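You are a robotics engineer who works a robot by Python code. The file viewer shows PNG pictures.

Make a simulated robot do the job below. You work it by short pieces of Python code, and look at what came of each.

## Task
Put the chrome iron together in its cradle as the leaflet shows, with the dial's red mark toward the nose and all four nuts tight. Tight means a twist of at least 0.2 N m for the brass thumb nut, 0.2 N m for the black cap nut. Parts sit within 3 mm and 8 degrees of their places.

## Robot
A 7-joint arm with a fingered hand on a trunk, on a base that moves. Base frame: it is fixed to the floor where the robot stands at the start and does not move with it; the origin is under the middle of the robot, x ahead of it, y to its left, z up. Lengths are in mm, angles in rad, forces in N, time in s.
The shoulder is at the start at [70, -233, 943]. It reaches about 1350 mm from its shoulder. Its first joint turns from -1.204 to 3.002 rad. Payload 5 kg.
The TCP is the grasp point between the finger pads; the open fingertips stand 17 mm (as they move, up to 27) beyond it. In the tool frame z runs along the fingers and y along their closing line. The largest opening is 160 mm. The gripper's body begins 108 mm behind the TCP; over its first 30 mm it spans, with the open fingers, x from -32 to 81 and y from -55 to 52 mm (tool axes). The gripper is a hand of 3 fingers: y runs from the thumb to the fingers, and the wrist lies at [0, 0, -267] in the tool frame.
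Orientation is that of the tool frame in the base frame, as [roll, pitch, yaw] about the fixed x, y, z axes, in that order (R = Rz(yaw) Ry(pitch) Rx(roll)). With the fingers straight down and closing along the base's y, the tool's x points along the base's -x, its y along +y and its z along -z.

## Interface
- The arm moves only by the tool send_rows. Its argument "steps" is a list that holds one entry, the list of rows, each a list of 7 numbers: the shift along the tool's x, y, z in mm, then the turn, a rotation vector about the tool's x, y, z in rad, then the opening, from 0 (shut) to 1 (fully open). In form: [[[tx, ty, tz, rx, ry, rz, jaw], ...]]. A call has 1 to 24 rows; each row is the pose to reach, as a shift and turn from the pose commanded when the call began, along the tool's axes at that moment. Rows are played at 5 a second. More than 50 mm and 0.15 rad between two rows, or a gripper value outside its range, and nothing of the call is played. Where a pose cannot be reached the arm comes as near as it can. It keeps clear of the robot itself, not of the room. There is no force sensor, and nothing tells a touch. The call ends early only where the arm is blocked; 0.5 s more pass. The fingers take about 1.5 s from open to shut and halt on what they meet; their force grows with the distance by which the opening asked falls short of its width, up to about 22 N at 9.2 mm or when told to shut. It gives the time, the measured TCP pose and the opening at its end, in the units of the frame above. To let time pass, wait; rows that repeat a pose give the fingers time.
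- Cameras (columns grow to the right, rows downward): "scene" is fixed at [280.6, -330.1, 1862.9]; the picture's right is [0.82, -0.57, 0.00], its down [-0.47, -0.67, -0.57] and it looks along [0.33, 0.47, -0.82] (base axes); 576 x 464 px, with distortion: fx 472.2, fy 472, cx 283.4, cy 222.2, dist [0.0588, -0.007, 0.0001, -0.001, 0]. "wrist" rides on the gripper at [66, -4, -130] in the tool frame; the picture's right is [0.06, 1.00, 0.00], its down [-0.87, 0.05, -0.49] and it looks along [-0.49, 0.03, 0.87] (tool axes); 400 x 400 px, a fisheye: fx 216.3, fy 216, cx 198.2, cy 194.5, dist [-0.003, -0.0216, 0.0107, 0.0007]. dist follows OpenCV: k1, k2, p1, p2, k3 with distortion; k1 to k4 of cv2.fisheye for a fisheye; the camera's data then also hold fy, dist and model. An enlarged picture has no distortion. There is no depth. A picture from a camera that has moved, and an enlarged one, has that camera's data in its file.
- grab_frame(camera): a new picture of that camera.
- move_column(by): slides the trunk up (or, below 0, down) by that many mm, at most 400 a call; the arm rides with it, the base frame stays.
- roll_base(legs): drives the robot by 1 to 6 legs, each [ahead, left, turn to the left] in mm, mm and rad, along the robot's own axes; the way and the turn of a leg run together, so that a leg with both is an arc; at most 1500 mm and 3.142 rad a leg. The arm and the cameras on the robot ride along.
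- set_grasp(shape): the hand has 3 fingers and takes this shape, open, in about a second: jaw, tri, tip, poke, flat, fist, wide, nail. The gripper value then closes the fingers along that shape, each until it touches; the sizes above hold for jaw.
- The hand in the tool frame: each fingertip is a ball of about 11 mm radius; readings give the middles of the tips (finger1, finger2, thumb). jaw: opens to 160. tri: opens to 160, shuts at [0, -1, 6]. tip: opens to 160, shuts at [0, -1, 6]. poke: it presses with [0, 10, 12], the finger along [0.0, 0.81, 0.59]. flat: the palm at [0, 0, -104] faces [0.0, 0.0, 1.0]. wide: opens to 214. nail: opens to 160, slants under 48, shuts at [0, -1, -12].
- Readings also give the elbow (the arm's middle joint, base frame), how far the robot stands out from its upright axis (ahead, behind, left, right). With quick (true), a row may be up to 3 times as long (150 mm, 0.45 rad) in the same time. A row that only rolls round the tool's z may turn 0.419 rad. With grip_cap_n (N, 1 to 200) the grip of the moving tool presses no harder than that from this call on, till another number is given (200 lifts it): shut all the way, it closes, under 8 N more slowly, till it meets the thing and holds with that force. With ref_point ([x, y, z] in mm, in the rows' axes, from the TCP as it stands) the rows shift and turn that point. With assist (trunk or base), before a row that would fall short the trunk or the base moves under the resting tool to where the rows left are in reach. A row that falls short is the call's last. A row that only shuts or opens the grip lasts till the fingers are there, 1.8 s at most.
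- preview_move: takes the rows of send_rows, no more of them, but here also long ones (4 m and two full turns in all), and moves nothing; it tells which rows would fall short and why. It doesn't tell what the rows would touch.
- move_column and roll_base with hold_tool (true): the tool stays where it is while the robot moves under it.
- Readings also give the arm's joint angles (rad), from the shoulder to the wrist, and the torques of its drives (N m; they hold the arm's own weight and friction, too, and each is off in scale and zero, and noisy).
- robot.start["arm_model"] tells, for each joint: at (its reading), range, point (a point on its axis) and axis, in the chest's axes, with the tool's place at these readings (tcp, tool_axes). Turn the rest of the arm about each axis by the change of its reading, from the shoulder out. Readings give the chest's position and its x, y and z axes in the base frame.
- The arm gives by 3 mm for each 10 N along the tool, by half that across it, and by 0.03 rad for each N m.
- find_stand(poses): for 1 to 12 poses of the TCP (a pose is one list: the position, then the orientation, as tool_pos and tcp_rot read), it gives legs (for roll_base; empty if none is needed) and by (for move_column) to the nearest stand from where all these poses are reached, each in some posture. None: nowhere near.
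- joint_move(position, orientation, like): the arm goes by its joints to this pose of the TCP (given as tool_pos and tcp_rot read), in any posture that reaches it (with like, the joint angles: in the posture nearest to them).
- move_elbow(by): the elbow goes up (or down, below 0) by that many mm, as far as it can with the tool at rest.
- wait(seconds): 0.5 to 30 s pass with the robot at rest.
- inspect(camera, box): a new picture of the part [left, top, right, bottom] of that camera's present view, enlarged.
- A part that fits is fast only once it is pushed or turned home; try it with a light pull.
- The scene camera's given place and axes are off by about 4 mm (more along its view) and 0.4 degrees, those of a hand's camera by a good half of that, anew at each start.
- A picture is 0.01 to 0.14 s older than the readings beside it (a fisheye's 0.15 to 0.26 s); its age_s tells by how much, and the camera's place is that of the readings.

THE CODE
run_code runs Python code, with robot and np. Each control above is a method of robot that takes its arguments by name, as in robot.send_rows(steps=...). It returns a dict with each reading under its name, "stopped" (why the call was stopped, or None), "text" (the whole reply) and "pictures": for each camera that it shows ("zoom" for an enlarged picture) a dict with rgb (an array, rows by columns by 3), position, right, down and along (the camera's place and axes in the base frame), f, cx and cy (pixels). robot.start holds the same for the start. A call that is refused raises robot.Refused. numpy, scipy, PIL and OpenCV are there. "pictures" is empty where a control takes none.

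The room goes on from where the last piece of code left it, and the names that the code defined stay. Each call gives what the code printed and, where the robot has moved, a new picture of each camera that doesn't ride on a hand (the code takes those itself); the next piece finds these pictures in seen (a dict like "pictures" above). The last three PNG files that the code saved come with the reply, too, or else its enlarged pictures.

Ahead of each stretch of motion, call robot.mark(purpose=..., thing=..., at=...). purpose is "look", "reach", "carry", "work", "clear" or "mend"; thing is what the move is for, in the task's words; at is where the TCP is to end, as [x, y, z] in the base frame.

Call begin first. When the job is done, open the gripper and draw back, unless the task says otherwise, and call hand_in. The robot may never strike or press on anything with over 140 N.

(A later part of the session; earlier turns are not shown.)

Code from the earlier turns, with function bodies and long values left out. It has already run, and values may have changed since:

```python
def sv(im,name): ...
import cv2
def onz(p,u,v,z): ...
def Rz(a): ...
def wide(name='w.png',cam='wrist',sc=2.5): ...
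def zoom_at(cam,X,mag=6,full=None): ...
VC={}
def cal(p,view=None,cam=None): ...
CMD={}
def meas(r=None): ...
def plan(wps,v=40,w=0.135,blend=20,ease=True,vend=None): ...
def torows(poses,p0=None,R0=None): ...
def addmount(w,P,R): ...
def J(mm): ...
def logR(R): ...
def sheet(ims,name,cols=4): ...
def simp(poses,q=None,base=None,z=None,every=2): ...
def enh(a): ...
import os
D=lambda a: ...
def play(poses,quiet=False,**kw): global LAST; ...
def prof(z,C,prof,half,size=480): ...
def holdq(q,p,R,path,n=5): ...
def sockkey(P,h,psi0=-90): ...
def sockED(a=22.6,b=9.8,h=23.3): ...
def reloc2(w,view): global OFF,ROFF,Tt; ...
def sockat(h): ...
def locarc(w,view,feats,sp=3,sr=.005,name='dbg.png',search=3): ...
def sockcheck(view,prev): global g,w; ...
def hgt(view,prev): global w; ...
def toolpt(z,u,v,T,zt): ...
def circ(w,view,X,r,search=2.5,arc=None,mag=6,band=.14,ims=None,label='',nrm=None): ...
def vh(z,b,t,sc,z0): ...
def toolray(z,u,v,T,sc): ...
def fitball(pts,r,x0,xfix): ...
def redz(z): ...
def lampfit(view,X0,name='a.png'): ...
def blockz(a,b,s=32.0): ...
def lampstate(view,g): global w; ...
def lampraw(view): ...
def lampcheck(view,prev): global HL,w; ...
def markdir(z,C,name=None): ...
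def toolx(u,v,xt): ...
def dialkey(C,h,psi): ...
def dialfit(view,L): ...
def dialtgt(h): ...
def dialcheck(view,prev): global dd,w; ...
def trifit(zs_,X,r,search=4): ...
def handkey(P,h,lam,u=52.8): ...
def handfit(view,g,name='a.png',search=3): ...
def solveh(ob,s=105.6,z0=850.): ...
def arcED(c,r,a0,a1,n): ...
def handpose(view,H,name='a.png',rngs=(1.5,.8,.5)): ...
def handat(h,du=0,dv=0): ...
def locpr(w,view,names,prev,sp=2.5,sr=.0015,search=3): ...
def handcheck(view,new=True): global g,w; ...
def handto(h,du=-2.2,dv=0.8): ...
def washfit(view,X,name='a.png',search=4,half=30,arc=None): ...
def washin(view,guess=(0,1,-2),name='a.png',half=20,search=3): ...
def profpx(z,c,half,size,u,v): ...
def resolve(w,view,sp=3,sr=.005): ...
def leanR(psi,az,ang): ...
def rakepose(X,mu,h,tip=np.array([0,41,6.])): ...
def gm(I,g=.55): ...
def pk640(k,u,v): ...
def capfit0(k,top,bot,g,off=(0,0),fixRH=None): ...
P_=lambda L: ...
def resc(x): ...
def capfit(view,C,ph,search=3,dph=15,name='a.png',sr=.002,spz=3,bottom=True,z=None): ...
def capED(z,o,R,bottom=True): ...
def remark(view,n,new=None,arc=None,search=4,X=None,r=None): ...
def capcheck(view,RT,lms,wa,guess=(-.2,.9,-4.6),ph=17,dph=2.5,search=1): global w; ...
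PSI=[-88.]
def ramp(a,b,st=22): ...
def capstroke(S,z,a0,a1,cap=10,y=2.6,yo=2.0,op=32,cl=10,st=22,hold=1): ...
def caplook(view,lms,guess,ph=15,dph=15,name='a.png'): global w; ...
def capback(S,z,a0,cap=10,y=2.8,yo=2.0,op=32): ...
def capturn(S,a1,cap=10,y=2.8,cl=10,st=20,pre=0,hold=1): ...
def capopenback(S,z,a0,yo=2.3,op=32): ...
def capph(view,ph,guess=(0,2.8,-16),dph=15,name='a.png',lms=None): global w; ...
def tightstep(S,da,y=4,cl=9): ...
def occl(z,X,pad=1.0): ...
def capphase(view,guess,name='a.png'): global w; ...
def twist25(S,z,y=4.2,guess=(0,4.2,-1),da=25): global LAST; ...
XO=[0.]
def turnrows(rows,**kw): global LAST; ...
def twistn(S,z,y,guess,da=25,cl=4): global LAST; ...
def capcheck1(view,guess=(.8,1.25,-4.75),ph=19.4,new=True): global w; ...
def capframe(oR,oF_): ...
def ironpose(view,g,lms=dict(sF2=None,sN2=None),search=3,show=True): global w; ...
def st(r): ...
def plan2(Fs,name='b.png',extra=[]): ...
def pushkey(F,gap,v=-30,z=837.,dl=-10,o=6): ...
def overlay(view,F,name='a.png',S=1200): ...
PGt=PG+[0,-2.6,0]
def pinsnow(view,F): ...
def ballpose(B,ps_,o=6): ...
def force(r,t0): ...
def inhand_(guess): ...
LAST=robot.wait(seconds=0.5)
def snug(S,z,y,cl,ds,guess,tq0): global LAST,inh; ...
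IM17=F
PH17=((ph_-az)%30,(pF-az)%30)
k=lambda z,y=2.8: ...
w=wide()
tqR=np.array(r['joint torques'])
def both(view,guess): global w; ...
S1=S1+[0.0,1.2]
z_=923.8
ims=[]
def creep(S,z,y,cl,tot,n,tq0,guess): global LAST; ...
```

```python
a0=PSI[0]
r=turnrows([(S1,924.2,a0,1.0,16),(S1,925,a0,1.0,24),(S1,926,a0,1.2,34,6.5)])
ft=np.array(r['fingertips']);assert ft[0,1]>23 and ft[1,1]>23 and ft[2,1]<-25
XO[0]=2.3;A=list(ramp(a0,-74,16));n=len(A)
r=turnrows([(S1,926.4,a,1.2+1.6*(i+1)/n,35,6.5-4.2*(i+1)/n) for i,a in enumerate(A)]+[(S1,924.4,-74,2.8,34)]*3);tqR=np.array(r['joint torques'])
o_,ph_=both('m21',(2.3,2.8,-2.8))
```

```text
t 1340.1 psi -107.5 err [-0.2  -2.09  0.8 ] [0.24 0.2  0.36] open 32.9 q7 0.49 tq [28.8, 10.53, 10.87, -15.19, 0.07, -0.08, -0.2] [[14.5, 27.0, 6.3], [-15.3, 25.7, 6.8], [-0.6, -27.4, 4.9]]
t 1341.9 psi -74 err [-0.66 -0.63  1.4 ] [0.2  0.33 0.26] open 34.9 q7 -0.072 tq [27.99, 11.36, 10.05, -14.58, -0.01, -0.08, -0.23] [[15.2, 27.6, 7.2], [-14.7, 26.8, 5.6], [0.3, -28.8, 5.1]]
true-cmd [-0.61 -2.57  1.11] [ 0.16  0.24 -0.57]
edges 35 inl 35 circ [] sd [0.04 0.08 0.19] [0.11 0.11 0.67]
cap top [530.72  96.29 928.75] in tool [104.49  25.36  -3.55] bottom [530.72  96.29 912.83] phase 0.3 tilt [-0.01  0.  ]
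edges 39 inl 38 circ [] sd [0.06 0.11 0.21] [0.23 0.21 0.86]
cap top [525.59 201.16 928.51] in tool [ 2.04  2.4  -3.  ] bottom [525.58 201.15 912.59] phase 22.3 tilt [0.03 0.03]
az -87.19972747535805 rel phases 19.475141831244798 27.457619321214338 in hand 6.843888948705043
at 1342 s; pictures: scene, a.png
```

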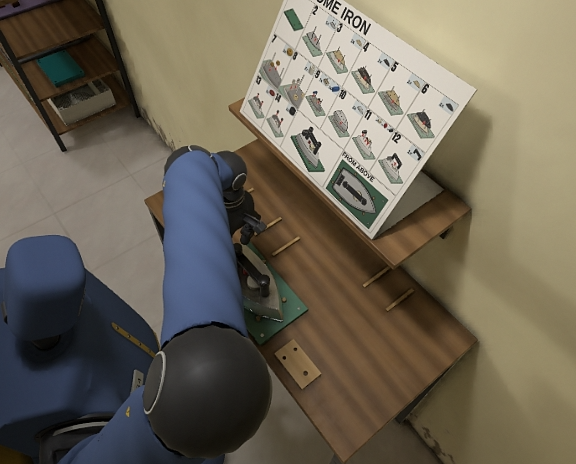

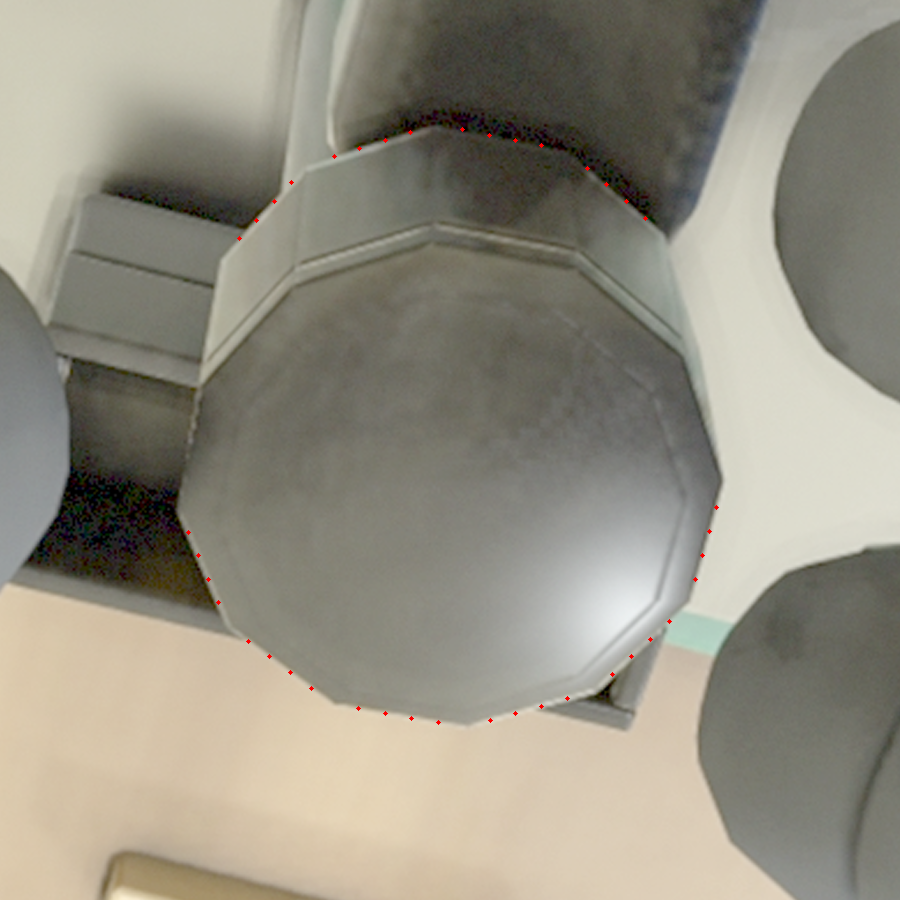

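```python
z_=924.3;inh=6.8;ims=[];XO[0]=2.3
turnrows([(S1,z_,-74,3.2,27),(S1,z_,-74,3.5,20),(S1,z_,-74,3.7,12),(S1,z_,-74,3.7,4),(S1,z_,-74,3.7,4)],grip_cap_n=200)
for i in range(2):
    t=snug(S1,z_,3.7,4,(5,11,14,14,14),(2,5.3,-1.5),tqR);ft=LAST['fingertips']
    if t>0.25 or ft[0][1]<13.5: break
sheet(ims,'a.png',2)
```

```text
t 1344.0 psi -74 err [ 0.48 -0.38  3.  ] [-0.05 -0.05  0.72] open 15.1 q7 -0.084 tq [25.9, 9.67, 8.61, -11.85, -0.16, 0.67, 0.09] [[15.5, 19.1, 5.6], [-14.8, 9.3, 4.7], [0.1, -17.1, 4.4]]
t 1345.5 psi -88 err [ 2.98 -0.68  4.6 ] [0.56 0.23 0.34] open 7.2 q7 0.15 tq [25.38, 6.38, 9.34, -6.45, -0.12, 2.27, 0.05] [[14.6, 17.1, 6.9], [-15.3, -7.4, -2.6], [0.4, -13.5, 2.3]]
true-cmd [ 3.43 -1.21  3.67] [0.48 0.17 0.31]
psi -87.7 phase 27.0 in hand 24.7 score 3.37 min 2.98 tool [ 2.78  5.93 -1.5 ]
   lag 17.9 tq7 [-0.08, -0.03] open 7.1 [[14.6, 17.1, 6.9], [-15.3, -7.4, -2.6], [-0.1, -14.1, 4.1]] rot [0.45 0.17 0.22] force [ -0.4   -7.65 -10.69]
t 1347.9 psi -102 err [ 1.7  -1.33  5.1 ] [ 0.75 -0.06  0.24] open 6.8 q7 0.387 tq [24.12, 5.23, 8.27, -7.77, 0.12, 1.13, -0.13] [[15.5, 18.8, 7.2], [-14.3, -6.0, -3.0], [-0.1, -14.1, 4.1]]
true-cmd [ 2.56 -0.98  5.4 ] [ 0.76 -0.14  0.22]
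psi -101.8 phase 27.0 in hand 8.8 score 3.26 min 2.85 tool [ 3.14  5.88 -1.52]
   lag 14.1 tq7 [-0.21, -0.26] open 6.9 [[15.5, 18.8, 7.2], [-14.3, -6.0, -3.0], [-0.1, -14.1, 4.1]] rot [ 0.75 -0.06  0.13] force [ -0.85  -6.45 -11.32]
at 1349 s; pictures: scene, a.png
```

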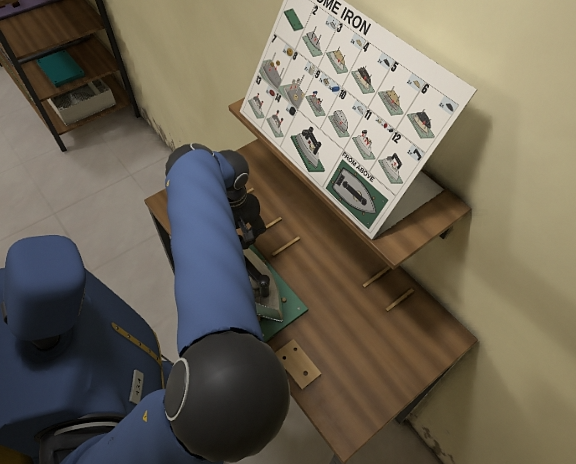

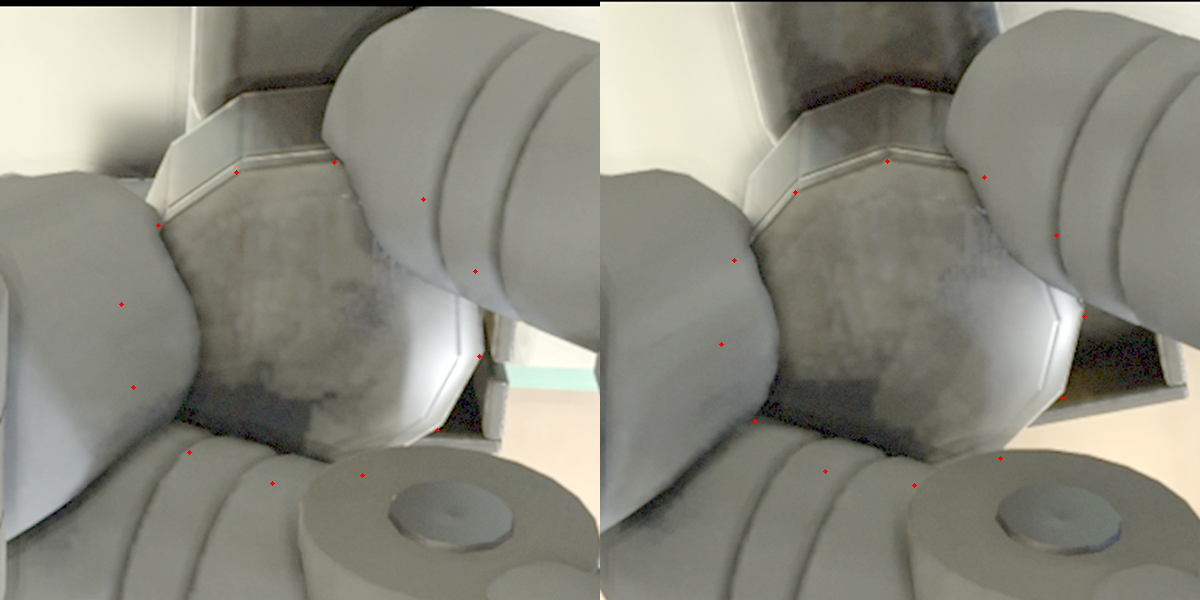

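```python
ims=[];XO[0]=2.8;a=PSI[0]
r=turnrows([(S1,924.6,a,3.7,0)]+[(S1,924.6,a-d,3.7,0) for d in (5,11,14,14,14)])
h=inhand_((2.8,6.8,0.5));lag=(h-inh+4)%30-4;inh=h;print('   lag',round(lag,1))
for i in range(3):
    LAST=robot.wait(seconds=0.5);st(LAST)
print(np.degrees(logR(meas()[1]@CMD['R'].T)),'force',CMD['R'].T@force(LAST,tqR))
sheet(ims,'a.png',1)
```

```text
t 1352.6 psi -116 err [ 2.35 -2.24  4.1 ] [0.55 0.09 0.84] open 6.3 q7 0.611 tq [25.99, 4.67, 11.43, -9.64, 1.08, 1.26, 0.2] [[14.7, 18.3, 7.2], [-14.8, -7.3, -3.0], [-0.1, -14.1, 4.1]]
true-cmd [ 2.61 -1.69  2.1 ] [0.38 0.01 0.88]
psi -115.1 phase 0.0 in hand 25.1 score 3.15 min 2.79 tool [2.62 6.88 0.5 ]
   lag 16.3
open 6.3 err [ 2.3 -2.2  4.1] [[14.7, 18.3, 7.2], [-14.8, -7.3, -3.0], [-0.1, -14.1, 4.1]] [25.97, 4.82, 11.66, -9.26, 1.27, 1.06, 0.09]
open 6.3 err [ 2.3 -2.2  4.1] [[14.7, 18.3, 7.2], [-14.8, -7.3, -3.0], [-0.1, -14.1, 4.1]] [25.5, 5.03, 11.76, -9.41, 1.25, 1.08, 0.11]
open 6.3 err [ 2.3 -2.2  4.1] [[14.7, 18.3, 7.2], [-14.8, -7.3, -3.0], [-0.1, -14.1, 4.1]] [25.78, 5.42, 11.23, -9.32, 1.18, 1.13, 0.2]
[0.4  0.04 0.84] force [ 1.55 -8.48 -8.95]
at 1354 s; pictures: scene, a.png
```

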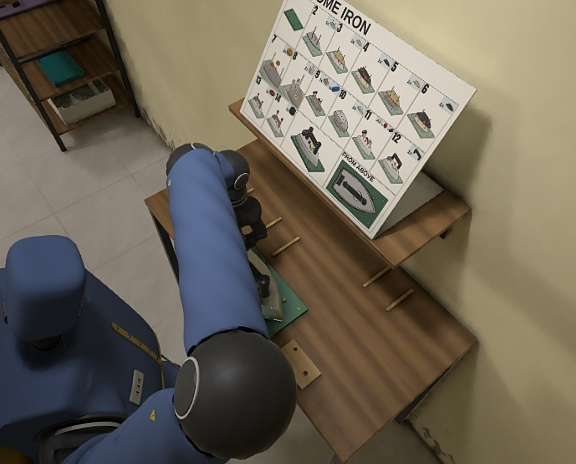

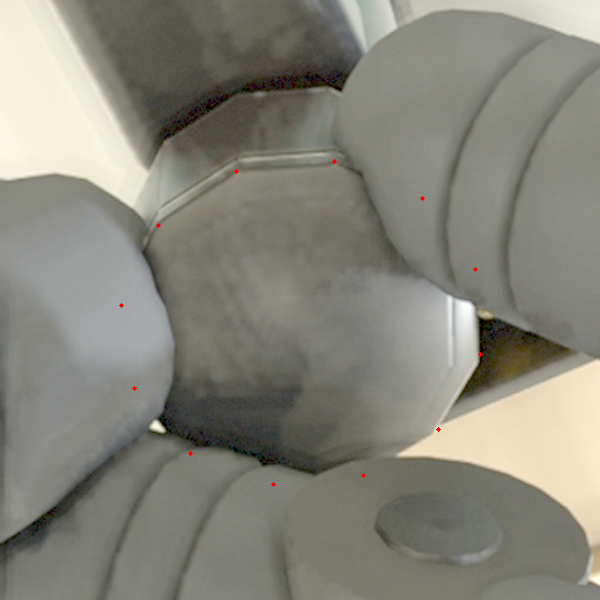

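```python
robot.mark(purpose='clear',thing='rear black cap nut',at=[528.,160.,950.])
a0=PSI[0]
r=turnrows([(S1,z,a0,y,o) for z,y,o in ((926.4,4.6,0),(928.2,5.4,0),(930,5.8,6),(931.6,5.8,11),(933,5.5,17),(934.5,5,24),(936.5,4,33))])
print('force',CMD['R'].T@force(r,tqR))
ft=np.array(r['fingertips']);assert ft[0,1]>23 and ft[1,1]>23 and ft[2,1]<-25
p0=CMD['p'].copy()
ps=plan([(np.r_[p0[:2],949],D(a0+5),J(38),10),(np.array([528,160,950.]),D(-88),J(38))],v=18,w=.14)
r=play(ps+[ps[-1]]*2);st(r)
F,out=ironpose('m22',IM17,search=3,show=False)
o_,R_,ph_=capfit('m22',out[0][0],15,search=1.5,dph=15,name='a.png',sr=.004,spz=2)
oF_,_,pF=capfit('m22',out[1][0],15,search=1.5,dph=15,name='b.png',sr=.004,spz=2)
az=np.degrees(np.arctan2(*(oF_-o_)[1::-1]));print('az',az,'rel phases',(ph_-az)%30,(pF-az)%30,'before',PH17)
```

```text
t 1356.1 psi -116 err [ 1.58 -1.71 -0.1 ] [0.34 0.32 0.32] open 36.2 q7 0.609 tq [29.78, 10.6, 10.67, -15.04, -0.01, 0.03, -0.21] [[14.6, 27.5, 6.0], [-15.5, 30.8, 7.3], [0.2, -28.1, 4.0]]
force [ 0.62 -1.38  1.54]
t 1358.0 pos [531.2, 160.8, 950.5] rot [3.141, 0.001, -1.532] open 39.2 stopped None
  q [ 2.67  0.19 -1.79  2.05 -0.94  0.93  0.08] elbow [269.4, -213.6, 1394.6] base [76.7, 188.7, -0.376] chest z 899.8 shelf: 251.0 157.0 136.0
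  err [3.2 0.8 0.5] [0.06 0.04 0.22] {'shelf': 89, 'wall': 257, 'rods': 94, 'table': 192, 'back': 339, 'cover': 135}
open 39.2 err [3.2 0.8 0.5] [[14.7, 28.9, 5.7], [-15.6, 30.2, 5.5], [0.1, -30.7, 4.6]] [27.28, 9.0, 9.93, -15.19, -0.07, -0.13, -0.22]
loc ['sF2', 'sN2'] res [0.3 0.2] corr [-1.84 -1.8  -2.14] [-0.05  0.   -0.62] sd [1.54 1.07 1.  ]
true-cmd [ 1.06 -1.61 -0.14] [ 0.01 -0.07 -0.48]
edges 34 inl 26 circ [] sd [0.07 0.29 0.3 ] [0.91 0.48 1.07]
cap top [525.65 200.5  928.01] in tool [-42.18   2.31  21.86] bottom [525.54 200.5  912.09] phase 11.4 tilt [ 0.41 -0.  ]
edges 47 inl 45 circ [] sd [0.03 0.03 0.21] [1.13 1.12 0.64]
cap top [530.93  96.48 928.08] in tool [61.95 -0.2  21.78] bottom [530.89  96.47 912.16] phase 0.2 tilt [0.14 0.02]
iron: rear [525.65 200.5  928.01] front [530.93  96.48 928.08] dist 104.16 az -87.10 phases 8.5 27.3 TCP in iron [42.24  1.27 21.83]
edges 41 inl 38 circ [] sd [0.04 0.18 0.25] [0.23 0.21 0.91]
cap top [525.4  201.17 926.97] in tool [-42.86   2.54  22.9 ] bottom [525.44 201.18 911.05] phase 27.9 tilt [-0.12 -0.03]
edges 47 inl 46 circ [] sd [0.03 0.02 0.21] [0.23 0.23 0.64]
cap top [530.92  96.47 928.07] in tool [61.95 -0.19 21.78] bottom [530.92  96.48 912.15] phase 1.1 tilt [ 0. -0.]
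az -86.98201814647545 rel phases 24.907421230683553 28.106829880663952 before (np.float64(21.51958344875578), np.float64(26.455894736141957))
at 1358 s; pictures: scene, w.png, a.png, b.png
```

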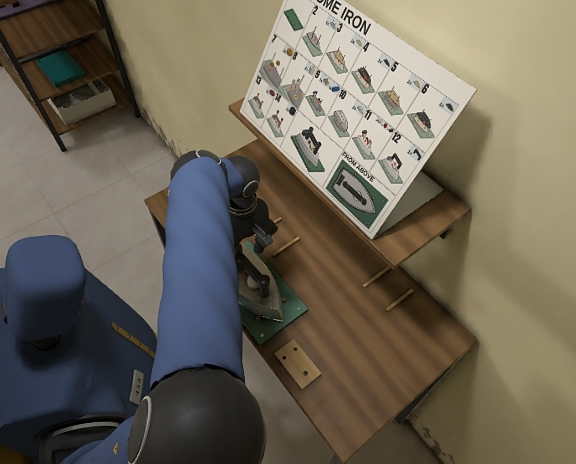

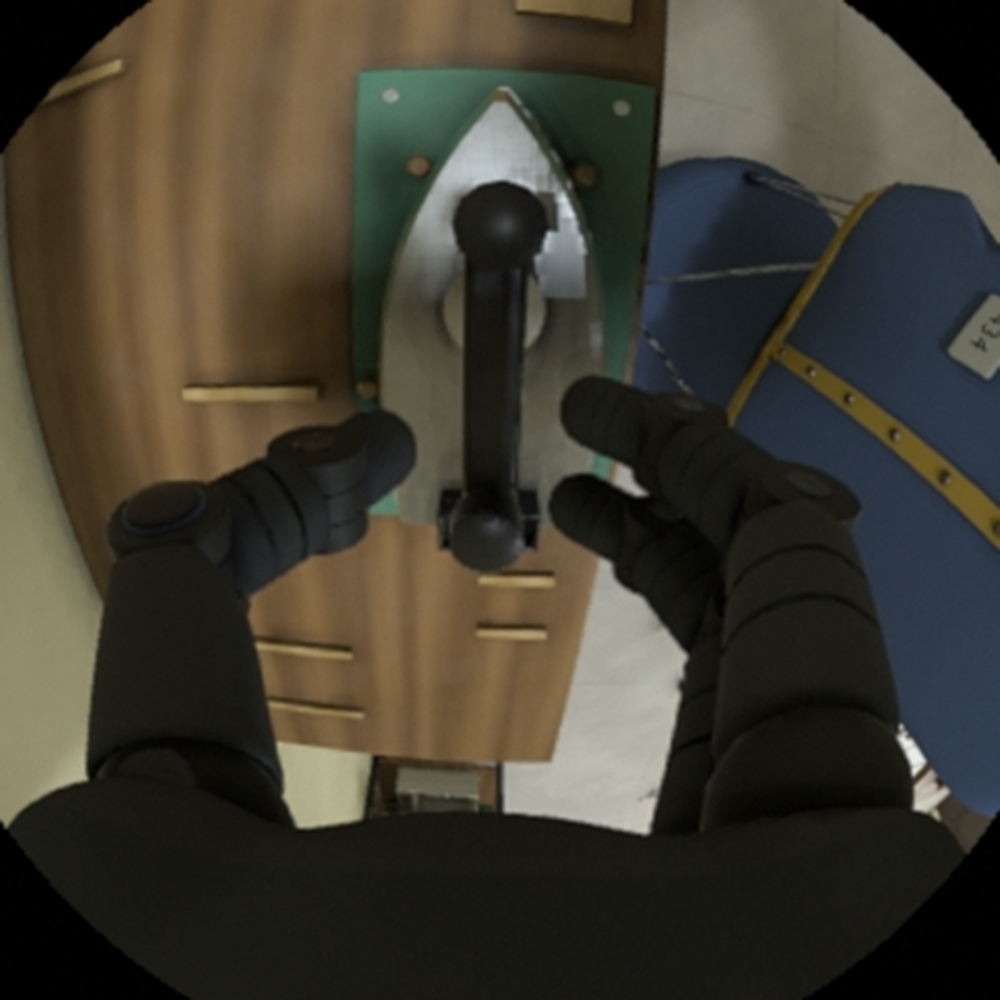

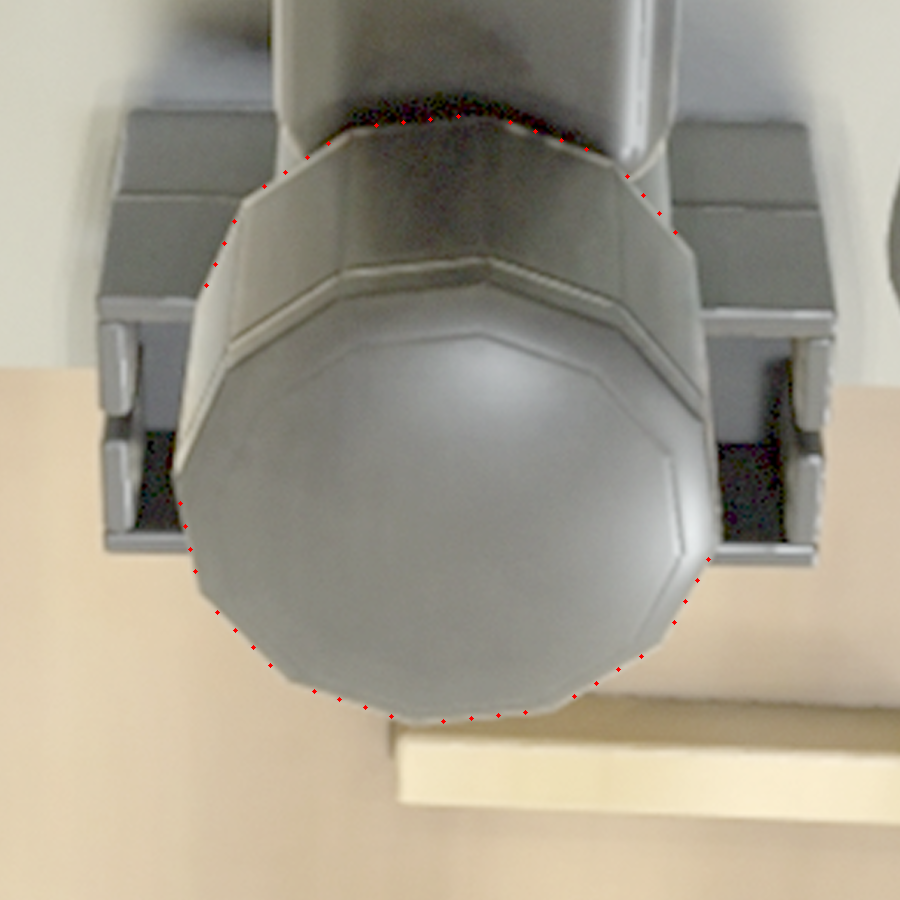

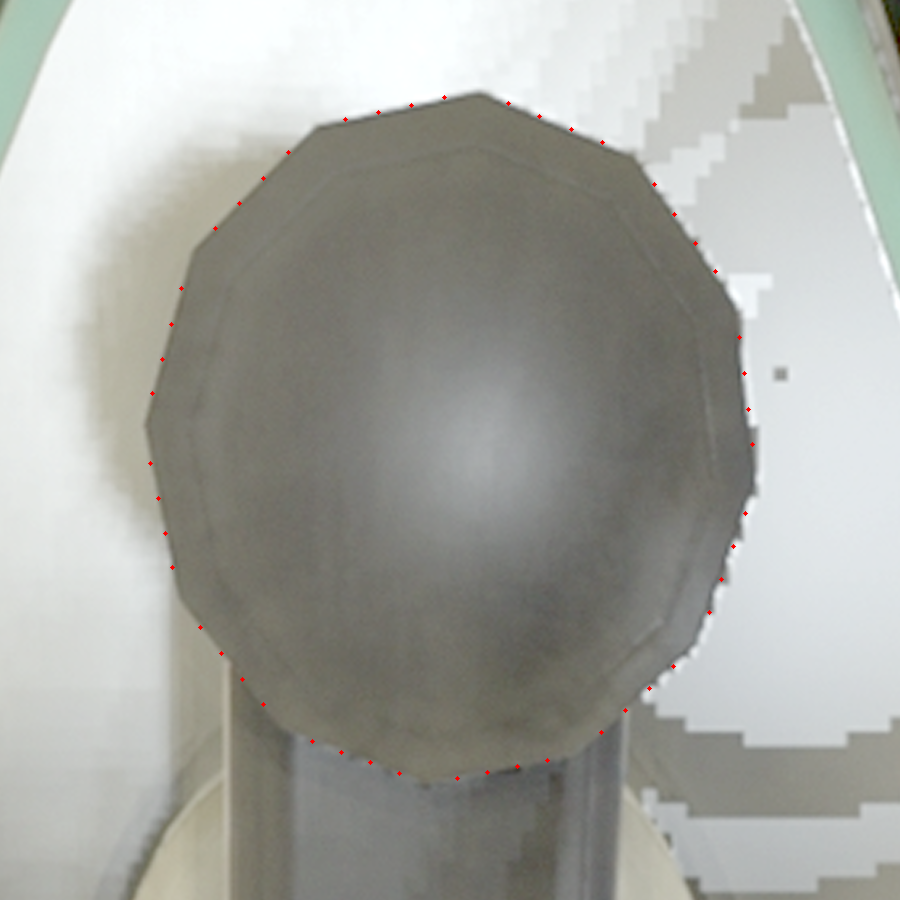

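```python
IM22=capframe(o_,oF_);fc=cal(w,'m22')
PW2={};ims=[]
for i in (2,3,4,5):
    c=circ(w,'m22',PGt[i],4.7,search=3,band=.12,mag=6,ims=ims,label=str(i));PW2[i]=c[0];print(i,c[0],round(c[1],2))
c=circ(w,'m22',[529.3,131.5,869.4],19.83,search=3,band=.05,mag=4,ims=ims,label='dial');print('dial',c[0],c[1])
sheet(ims,'b.png',5)
zS=cal(zoom_at('wrist',np.array([525,228,885.]),mag=6,full=fc),'m22')
I=cv2.resize(gm(enh(zS['rgb']),.7),(1200,1200),interpolation=cv2.INTER_CUBIC);sv(I,'a.png')
overlay('m22',IM22,'w.png')
```

```text
2 [589.37 188.45 818.5 ] 4.81
3 [570.72  72.64 818.5 ] 4.97
4 [492.96  69.77 818.5 ] 4.99
5 [465.09 185.75 818.5 ] 6.14
dial [529.34 132.   869.4 ] 19.83107896777791
at 1358 s; pictures: b.png, a.png, w.png
```

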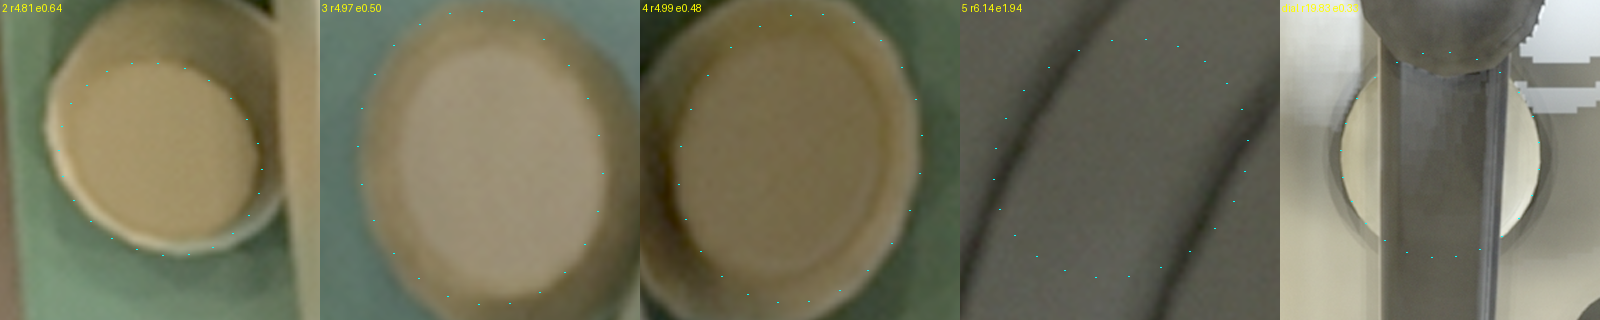

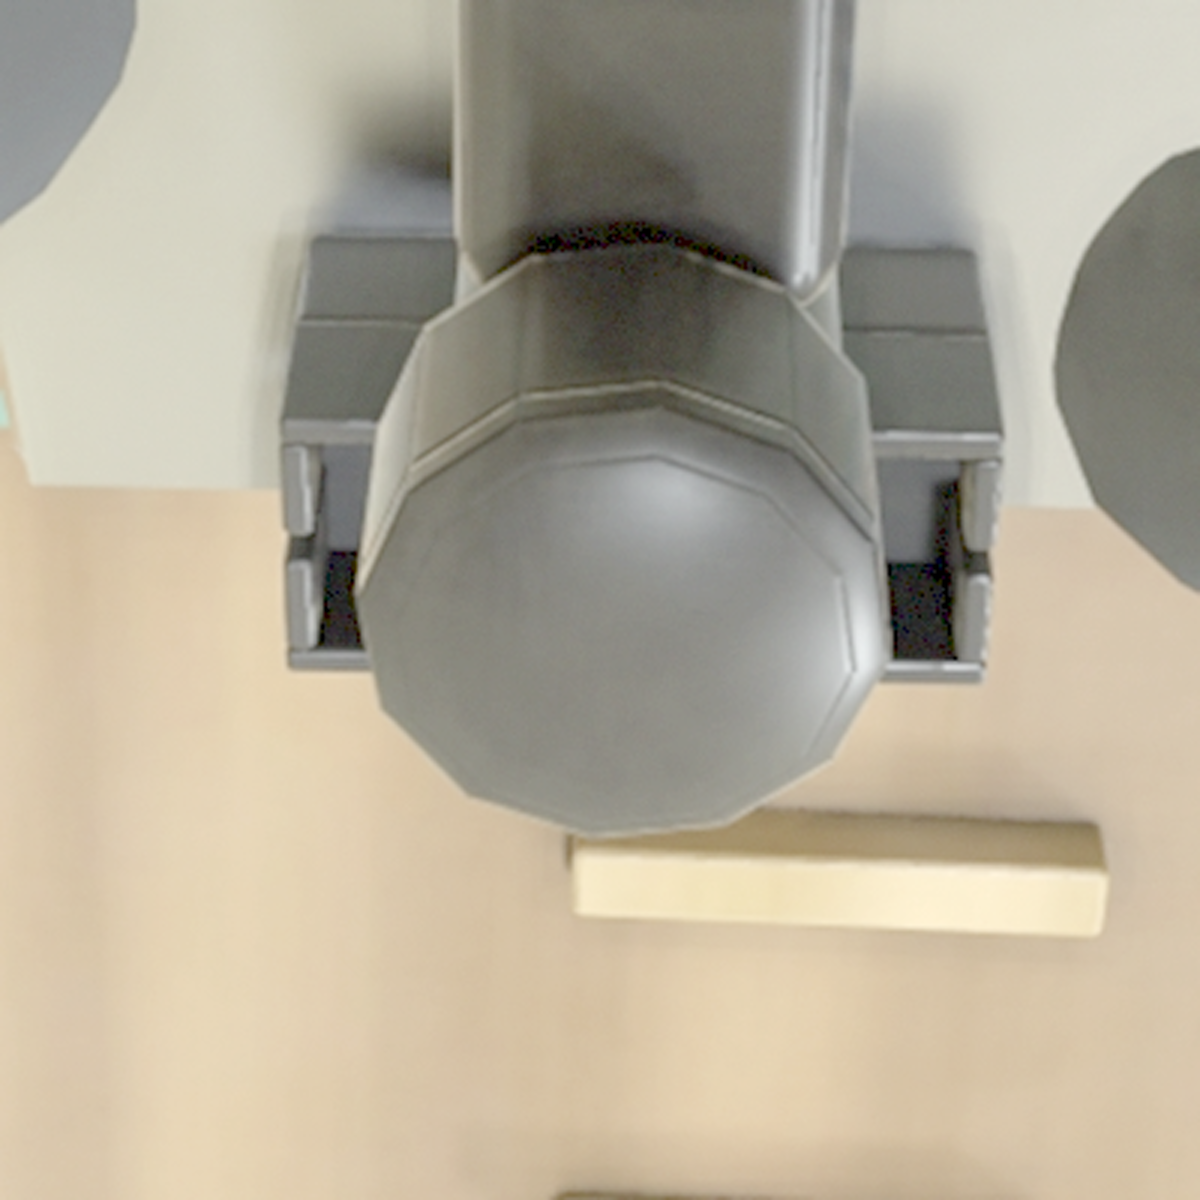

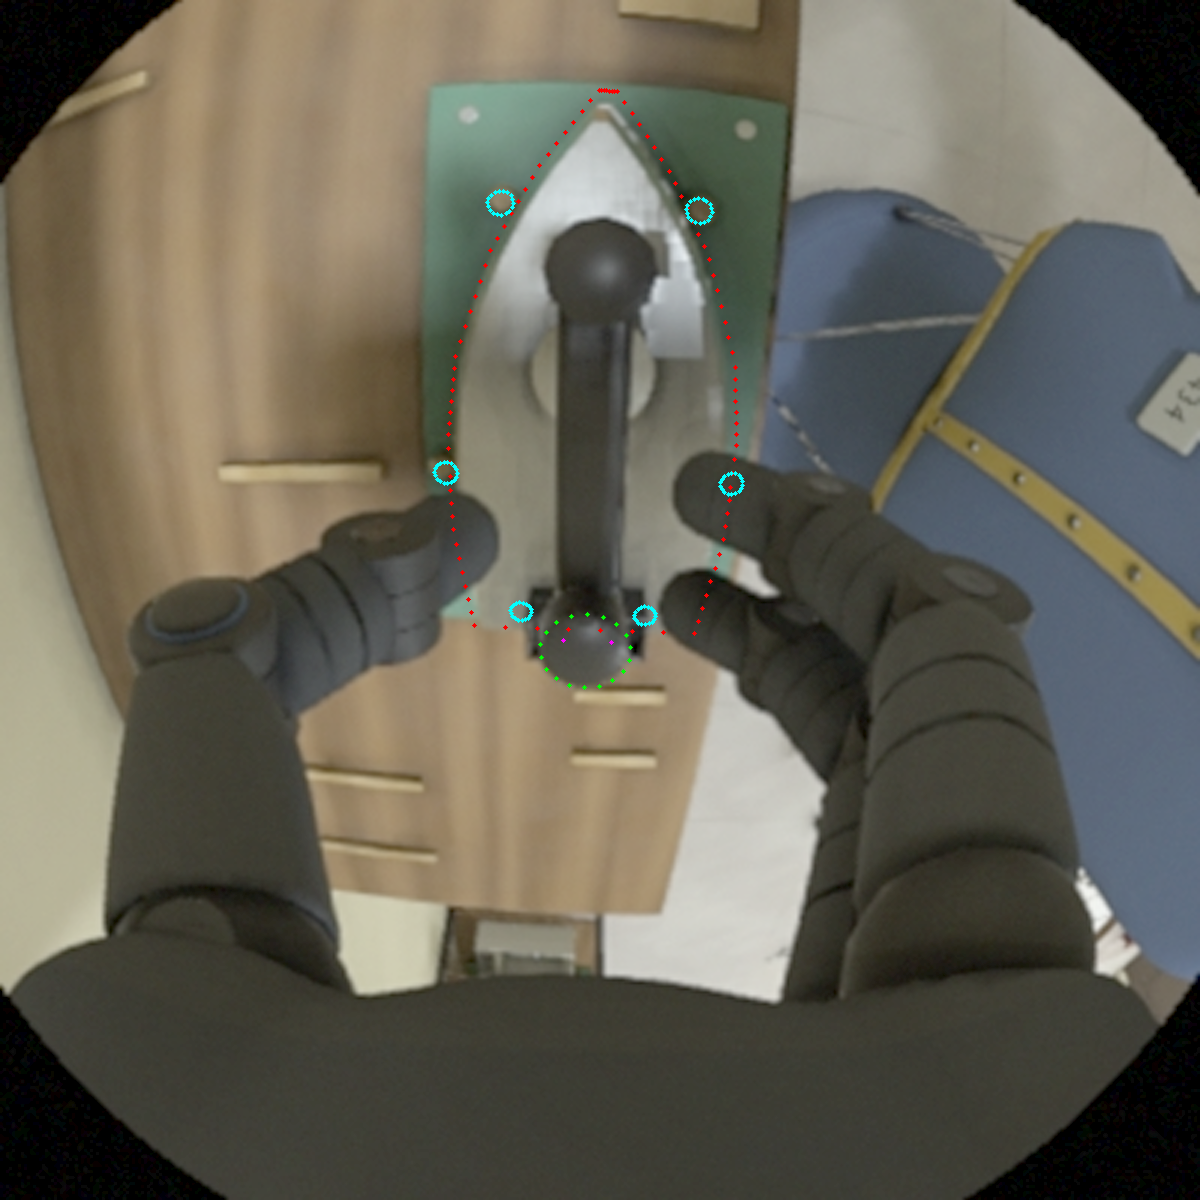

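```python
f_=lambda u,v,z:onz(zS,(u+.5)/3-.5,(v+.5)/3-.5,z)
A_1,A_2=f_(313,237,857.7),f_(973,252,857.7);print('socket foot',A_1,A_2,(A_1+A_2)/2,np.linalg.norm(A_1-A_2))
for zt_ in (884,886,888):
    Q=np.array([f_(u,v,zt_) for u,v in ((281,423),(1002,435),(983,683),(288,669))]);print(zt_,Q.mean(0),np.linalg.norm(Q[0]-Q[1]),np.linalg.norm(Q[1]-Q[2]))
b1,b2=f_(454,150,903.5),f_(850,150,903.5);print('bar',(b1+b2)/2,np.linalg.norm(b1-b2))
ax0=np.array([527.4,201.0]);print('cradle axis x at y=227:',527.4-26*.0393,'at y=180:',527.4+21*.0393)
print('in iron frame: socket',IM22[1].T@(Q.mean(0)-IM22[0]),'bar',IM22[1].T@((b1+b2)/2-IM22[0]),'dial',IM22[1].T@(c[0]-IM22[0]))
```

```text
socket foot [545.98 220.34 857.7 ] [501.15 217.27 857.7 ] [523.56 218.8  857.7 ] 44.928175761623855
884 [522.93 226.24 884.  ] 44.49824073078302 18.89956920532083
886 [523.03 224.87 886.  ] 44.04364226469139 18.706489321050583
888 [523.13 223.5  888.  ] 43.58904379859981 18.513409436780307
bar [525.5  186.84 903.5 ] 21.09307728029302
cradle axis x at y=227: 526.3782 at y=180: 528.2253
in iron frame: socket [-22.82  -1.09 -38.73] bar [ 14.07  -0.66 -23.62] dial [ 68.68   0.29 -58.29]
at 1358 s; pictures: none, as the robot has not moved
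```

```python
F=IM22;OFFn=np.array([0.9,-2.6,-0.2]);R=D(-92)
kk=lambda u,v,z:F[0]+Rz(np.radians(-87))@[u,v,z]-OFFn
robot.mark(purpose='mend',thing='iron in its cradle',at=[float(x) for x in kk(28,12,-24)+OFFn])
ps=plan([(kk(29,2,-2),R,J(38),14),(kk(28,4,-23),R,J(38),10),(kk(28,11.5,-24),R,J(38),3)])
r=play(ps+[ps[-1]]*2);st(r)
def centre(view,prev):
    global w
    w=wide();addmount(w,*meas());VC[view]=np.zeros(6);locarc(w,view,dict(sF2=None,sN2=None),search=5);os.remove('dbg.png')
    a,_,pa=capfit(view,prev[0]+[1,0,0],27.9,search=3,dph=2.5,name=None,sr=.004,spz=1.5)
    b,_,pb=capfit(view,prev[0]+prev[1]@[105.2,.5,0],1,search=3,dph=2.5,name=None,sr=.004,spz=1.5)
    az=np.degrees(np.arctan2(*(b-a)[1::-1]));print('off axis: rear %.1f front %.1f'%(a[0]-(527.3+(201-a[1])*.0393),b[0]-(527.3+(201-b[1])*.0393)),'az',az,'rel phases',(pa-az)%30,(pb-az)%30);return capframe(a,b)
IM23=centre('m23',IM22)
```

```text
t 1360.0 pos [538.1, 177.2, 903.0] rot [3.139, 0.005, -1.6] open 39.9 stopped None
  q [ 2.6   0.15 -1.77  2.08 -0.93  0.84  0.2 ] elbow [310.7, -201.7, 1376.0] base [76.7, 188.7, -0.376] chest z 899.8 shelf: 218.0 131.0 127.0
  err [ 0.65  0.79 -0.17] [0.29 0.14 0.33] {'shelf': 84, 'wall': 250, 'rods': 51, 'table': 143, 'back': 352, 'cover': 88}
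open 39.9 err [ 0.6  0.8 -0.2] [[14.7, 28.9, 5.7], [-14.8, 31.3, 6.2], [0.1, -30.7, 4.6]] [30.49, 9.73, 11.21, -14.13, 0.1, -0.3, -0.21]
loc ['sF2', 'sN2'] res [0.2 0.2] corr [-1.33 -2.16 -0.5 ] [-0.06 -0.14 -0.64] sd [1.43 0.87 0.91]
true-cmd [-0.27 -1.76 -0.16] [ 0.09  0.08 -0.29]
edges 46 inl 42 circ [] sd [0.04 0.13 0.15] [0.22 0.2  0.8 ]
cap top [526.95 201.47 926.9 ] in tool [-26.42  11.34 -23.83] bottom [526.96 201.48 910.98] phase 26.4 tilt [-0.04 -0.03]
edges 43 inl 43 circ [] sd [0.03 0.03 0.14] [0.23 0.23 0.62]
cap top [531.36  96.13 927.82] in tool [ 78.66   2.72 -24.93] bottom [531.36  96.13 911.9 ] phase 0.1 tilt [-0.01 -0.01]
off axis: rear -0.3 front -0.1 az -87.6037953765744 rel phases 23.994780400321204 27.681894409091612
at 1360 s; pictures: scene, w.png
```

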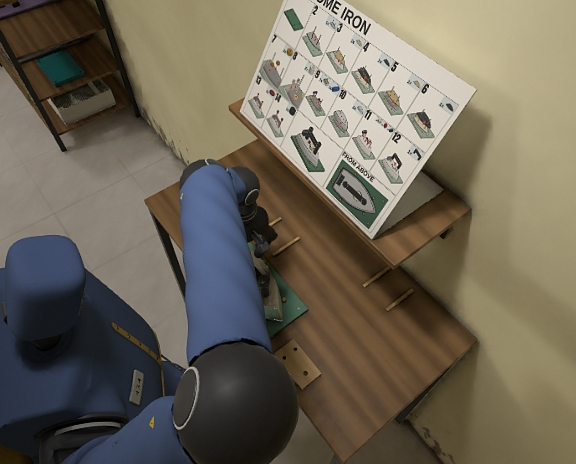

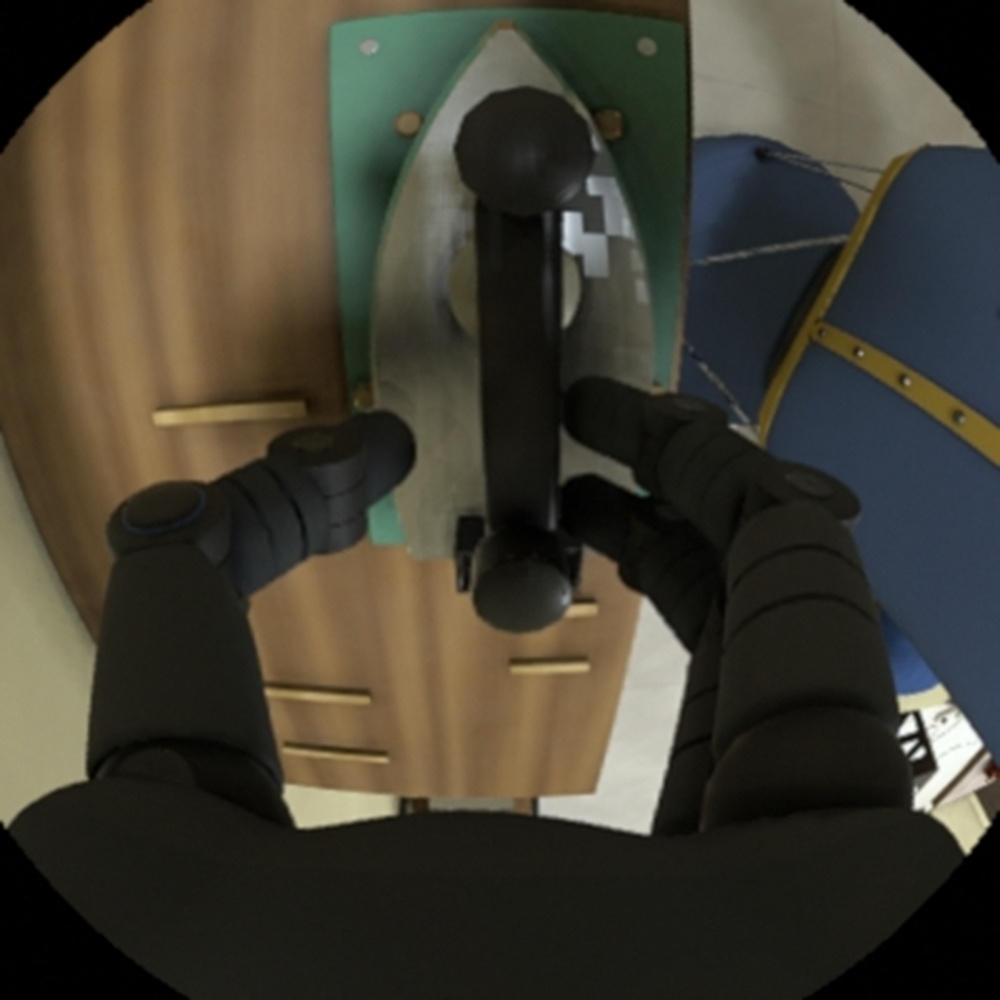

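```python
p0=CMD['p'].copy();R0=CMD['R']
pe=np.array([440,60,965.]);Re=D(-135)
ps=plan([(p0+[-7,0,3],R0,J(44),6),(p0+[-10,-3,50],R0,J(52),18),(pe,Re,1.0,28)])
q=simp(ps,None,None,None,0);print(q)
pv=robot.preview_move(steps=[torows([ps[len(ps)//2],ps[-1]])]);print(pv['text'])
robot.mark(purpose='clear',thing='iron',at=[float(x) for x in pe])
r=play(ps+[ps[-1]]*2,grip_cap_n=200);st(r)
w=wide('w.png');addmount(w,*meas());VC['m24']=np.zeros(6);locarc(w,'m24',dict(sF2=None,sN2=None),search=5);os.remove('dbg.png')
fc=cal(w,'m24');zD=cal(zoom_at('wrist',np.array([529.8,131.5,869.4]),mag=6,full=fc),'m24')
sv(cv2.resize(gm(enh(zD['rgb']),.8),(1000,1000),interpolation=cv2.INTER_CUBIC),'a.png')
```

```text
worst {'shelf': 85, 'wall': 251, 'rods': 50, 'table': 142, 'back': 319, 'cover': 87, 'm': 25}
[ 2.67  0.43 -1.69  2.26 -1.08  0.97  0.86]
every row is in reach
fingertips at the last pose, as now bent (base frame): [[411.0, 68.0, 959.0], [430.0, 91.0, 959.0], [464.0, 36.0, 960.0]]
t 1363.0 pos [439.3, 59.4, 963.7] rot [3.137, -0.001, -2.349] open 159.6 stopped None
  q [ 2.68  0.44 -1.7   2.26 -1.07  0.98  0.85] elbow [201.2, -327.3, 1365.5] base [76.7, 188.7, -0.376] chest z 899.3 shelf: 340.0 247.0 230.0
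  err [-0.7 -0.6 -1.3] [0.14 0.23 0.41] {'shelf': 188, 'wall': 373, 'rods': 117, 'table': 204, 'back': 318, 'cover': 154}
open 159.6 err [-0.7 -0.6 -1.3] [[15.6, 90.4, 5.9], [-14.8, 90.6, 5.8], [0.4, -90.4, 5.2]] [24.9, -1.59, 9.75, -15.7, 0.02, -0.02, -0.2]
loc ['sF2', 'sN2'] res [0.2 0.1] corr [-2.48 -0.86  0.49] [-0.01  0.12 -0.51] sd [1.25 1.43 1.05]
true-cmd [-2.26 -1.65 -0.29] [ 0.33  0.35 -0.09]
at 1363 s; pictures: scene, w.png, a.png
```

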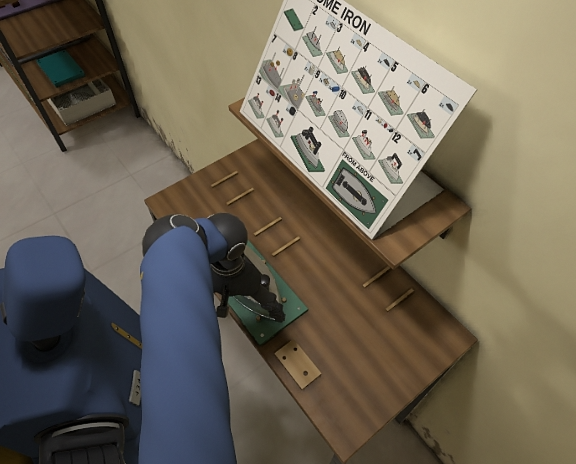

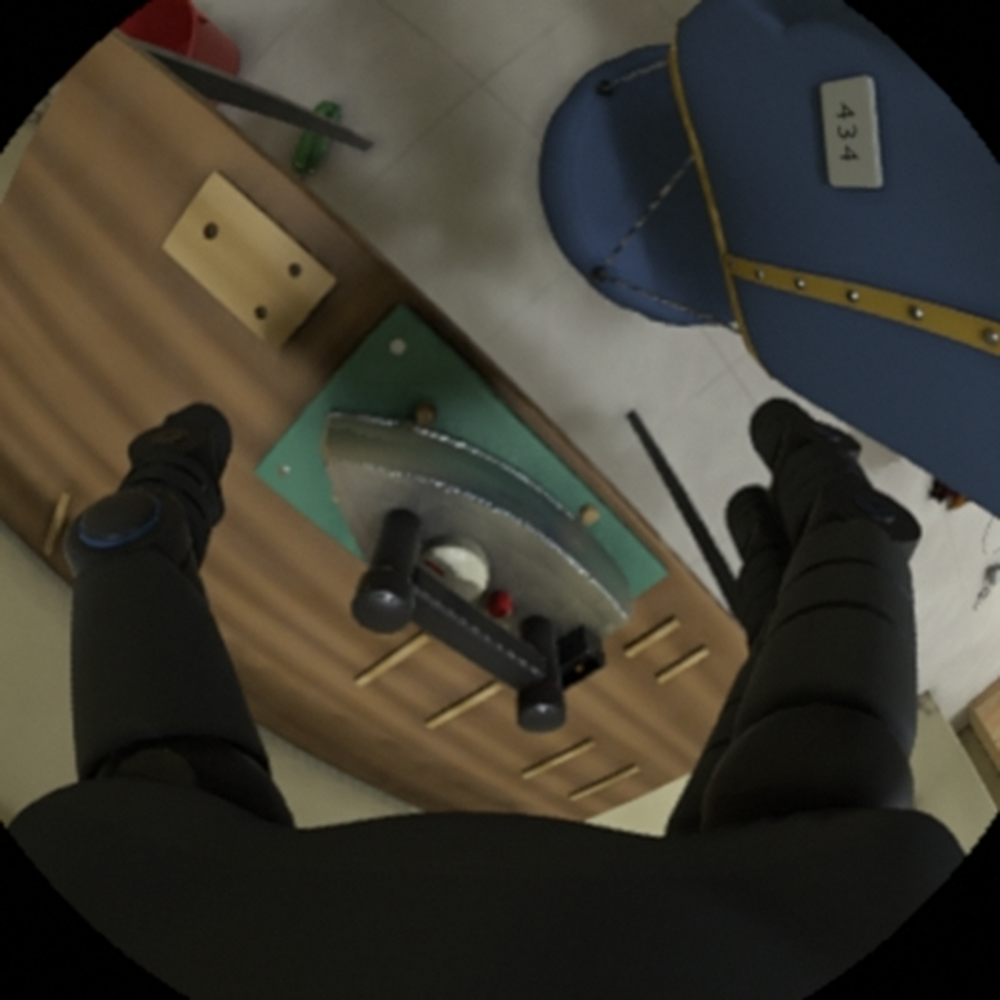

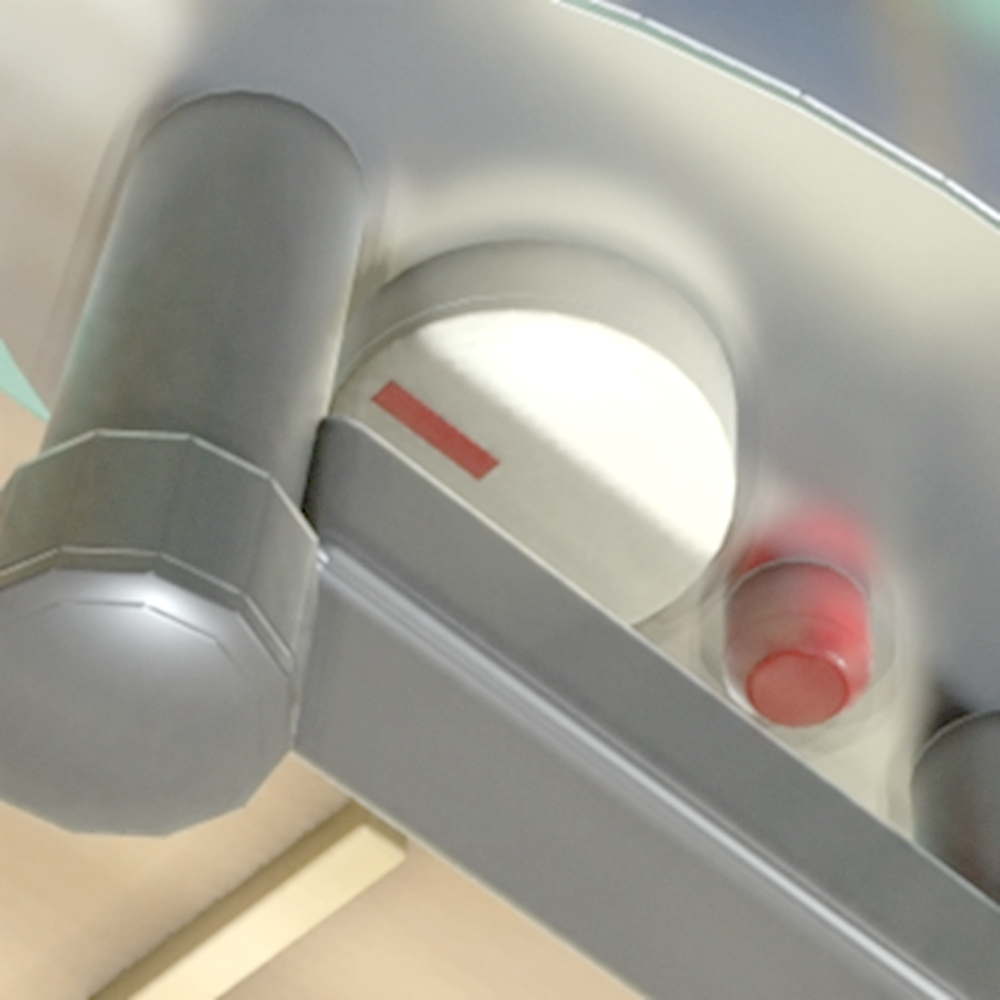

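```python
f_=lambda u,v,z:onz(zD,(u+.5)/2.5-.5,(v+.5)/2.5-.5,z)
m1_,m2_=f_(381,390,869.5),f_(490,470,869.5);d=m1_-m2_;print('mark az',np.degrees(np.arctan2(d[1],d[0])),'iron az -87.6',m1_,m2_)
print('lamp top',f_(798,688,868.4),IM23[1].T@(f_(798,688,868.4)-IM23[0]))
a,_,pa=capfit('m24',IM23[0],26.4,search=3,dph=5,name=None,sr=.004,spz=1.5)
b,_,pb=capfit('m24',IM23[0]+IM23[1]@[105.3,0,0],0.1,search=3,dph=5,name=None,sr=.004,spz=1.5)
z=robot.inspect(camera='wrist',box=[190,218,266,294])['pictures']['zoom'];sv(cv2.resize(gm(enh(z['rgb']),.7),(900,900),interpolation=cv2.INTER_CUBIC),'a.png')
z=robot.inspect(camera='wrist',box=[110,135,280,305])['pictures']['zoom'];sv(cv2.resize(gm(enh(z['rgb']),.7),(1000,1000),interpolation=cv2.INTER_CUBIC),'b.png')
s1=robot.grab_frame(camera='scene')['pictures']['scene']['rgb'];sv(cv2.resize(np.hstack([robot.start['pictures']['scene']['rgb'],s1]),None,fx=1.6,fy=1.6,interpolation=cv2.INTER_CUBIC),'c.png')
```

```text
mark az -85.64943550504559 iron az -87.6 [532.12 115.66 869.5 ] [531.1  129.07 869.5 ]
lamp top [527.99 169.48 868.4 ] [ 31.5   -0.29 -58.78]
edges 42 inl 42 circ [] sd [0.21 0.28 0.26] [0.21 0.21 1.01]
cap top [526.22 200.27 928.56] in tool [-162.87   37.75   36.42] bottom [526.23 200.33 912.64] phase 26.2 tilt [-0.05 -0.19]
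edges 43 inl 43 circ [] sd [0.18 0.11 0.22] [0.21 0.22 0.84]
cap top [530.94  95.39 927.71] in tool [-92.17 -39.87  36.64] bottom [530.93  95.44 911.79] phase 0.0 tilt [ 0.06 -0.17]
at 1363 s; pictures: a.png, b.png, c.png
```

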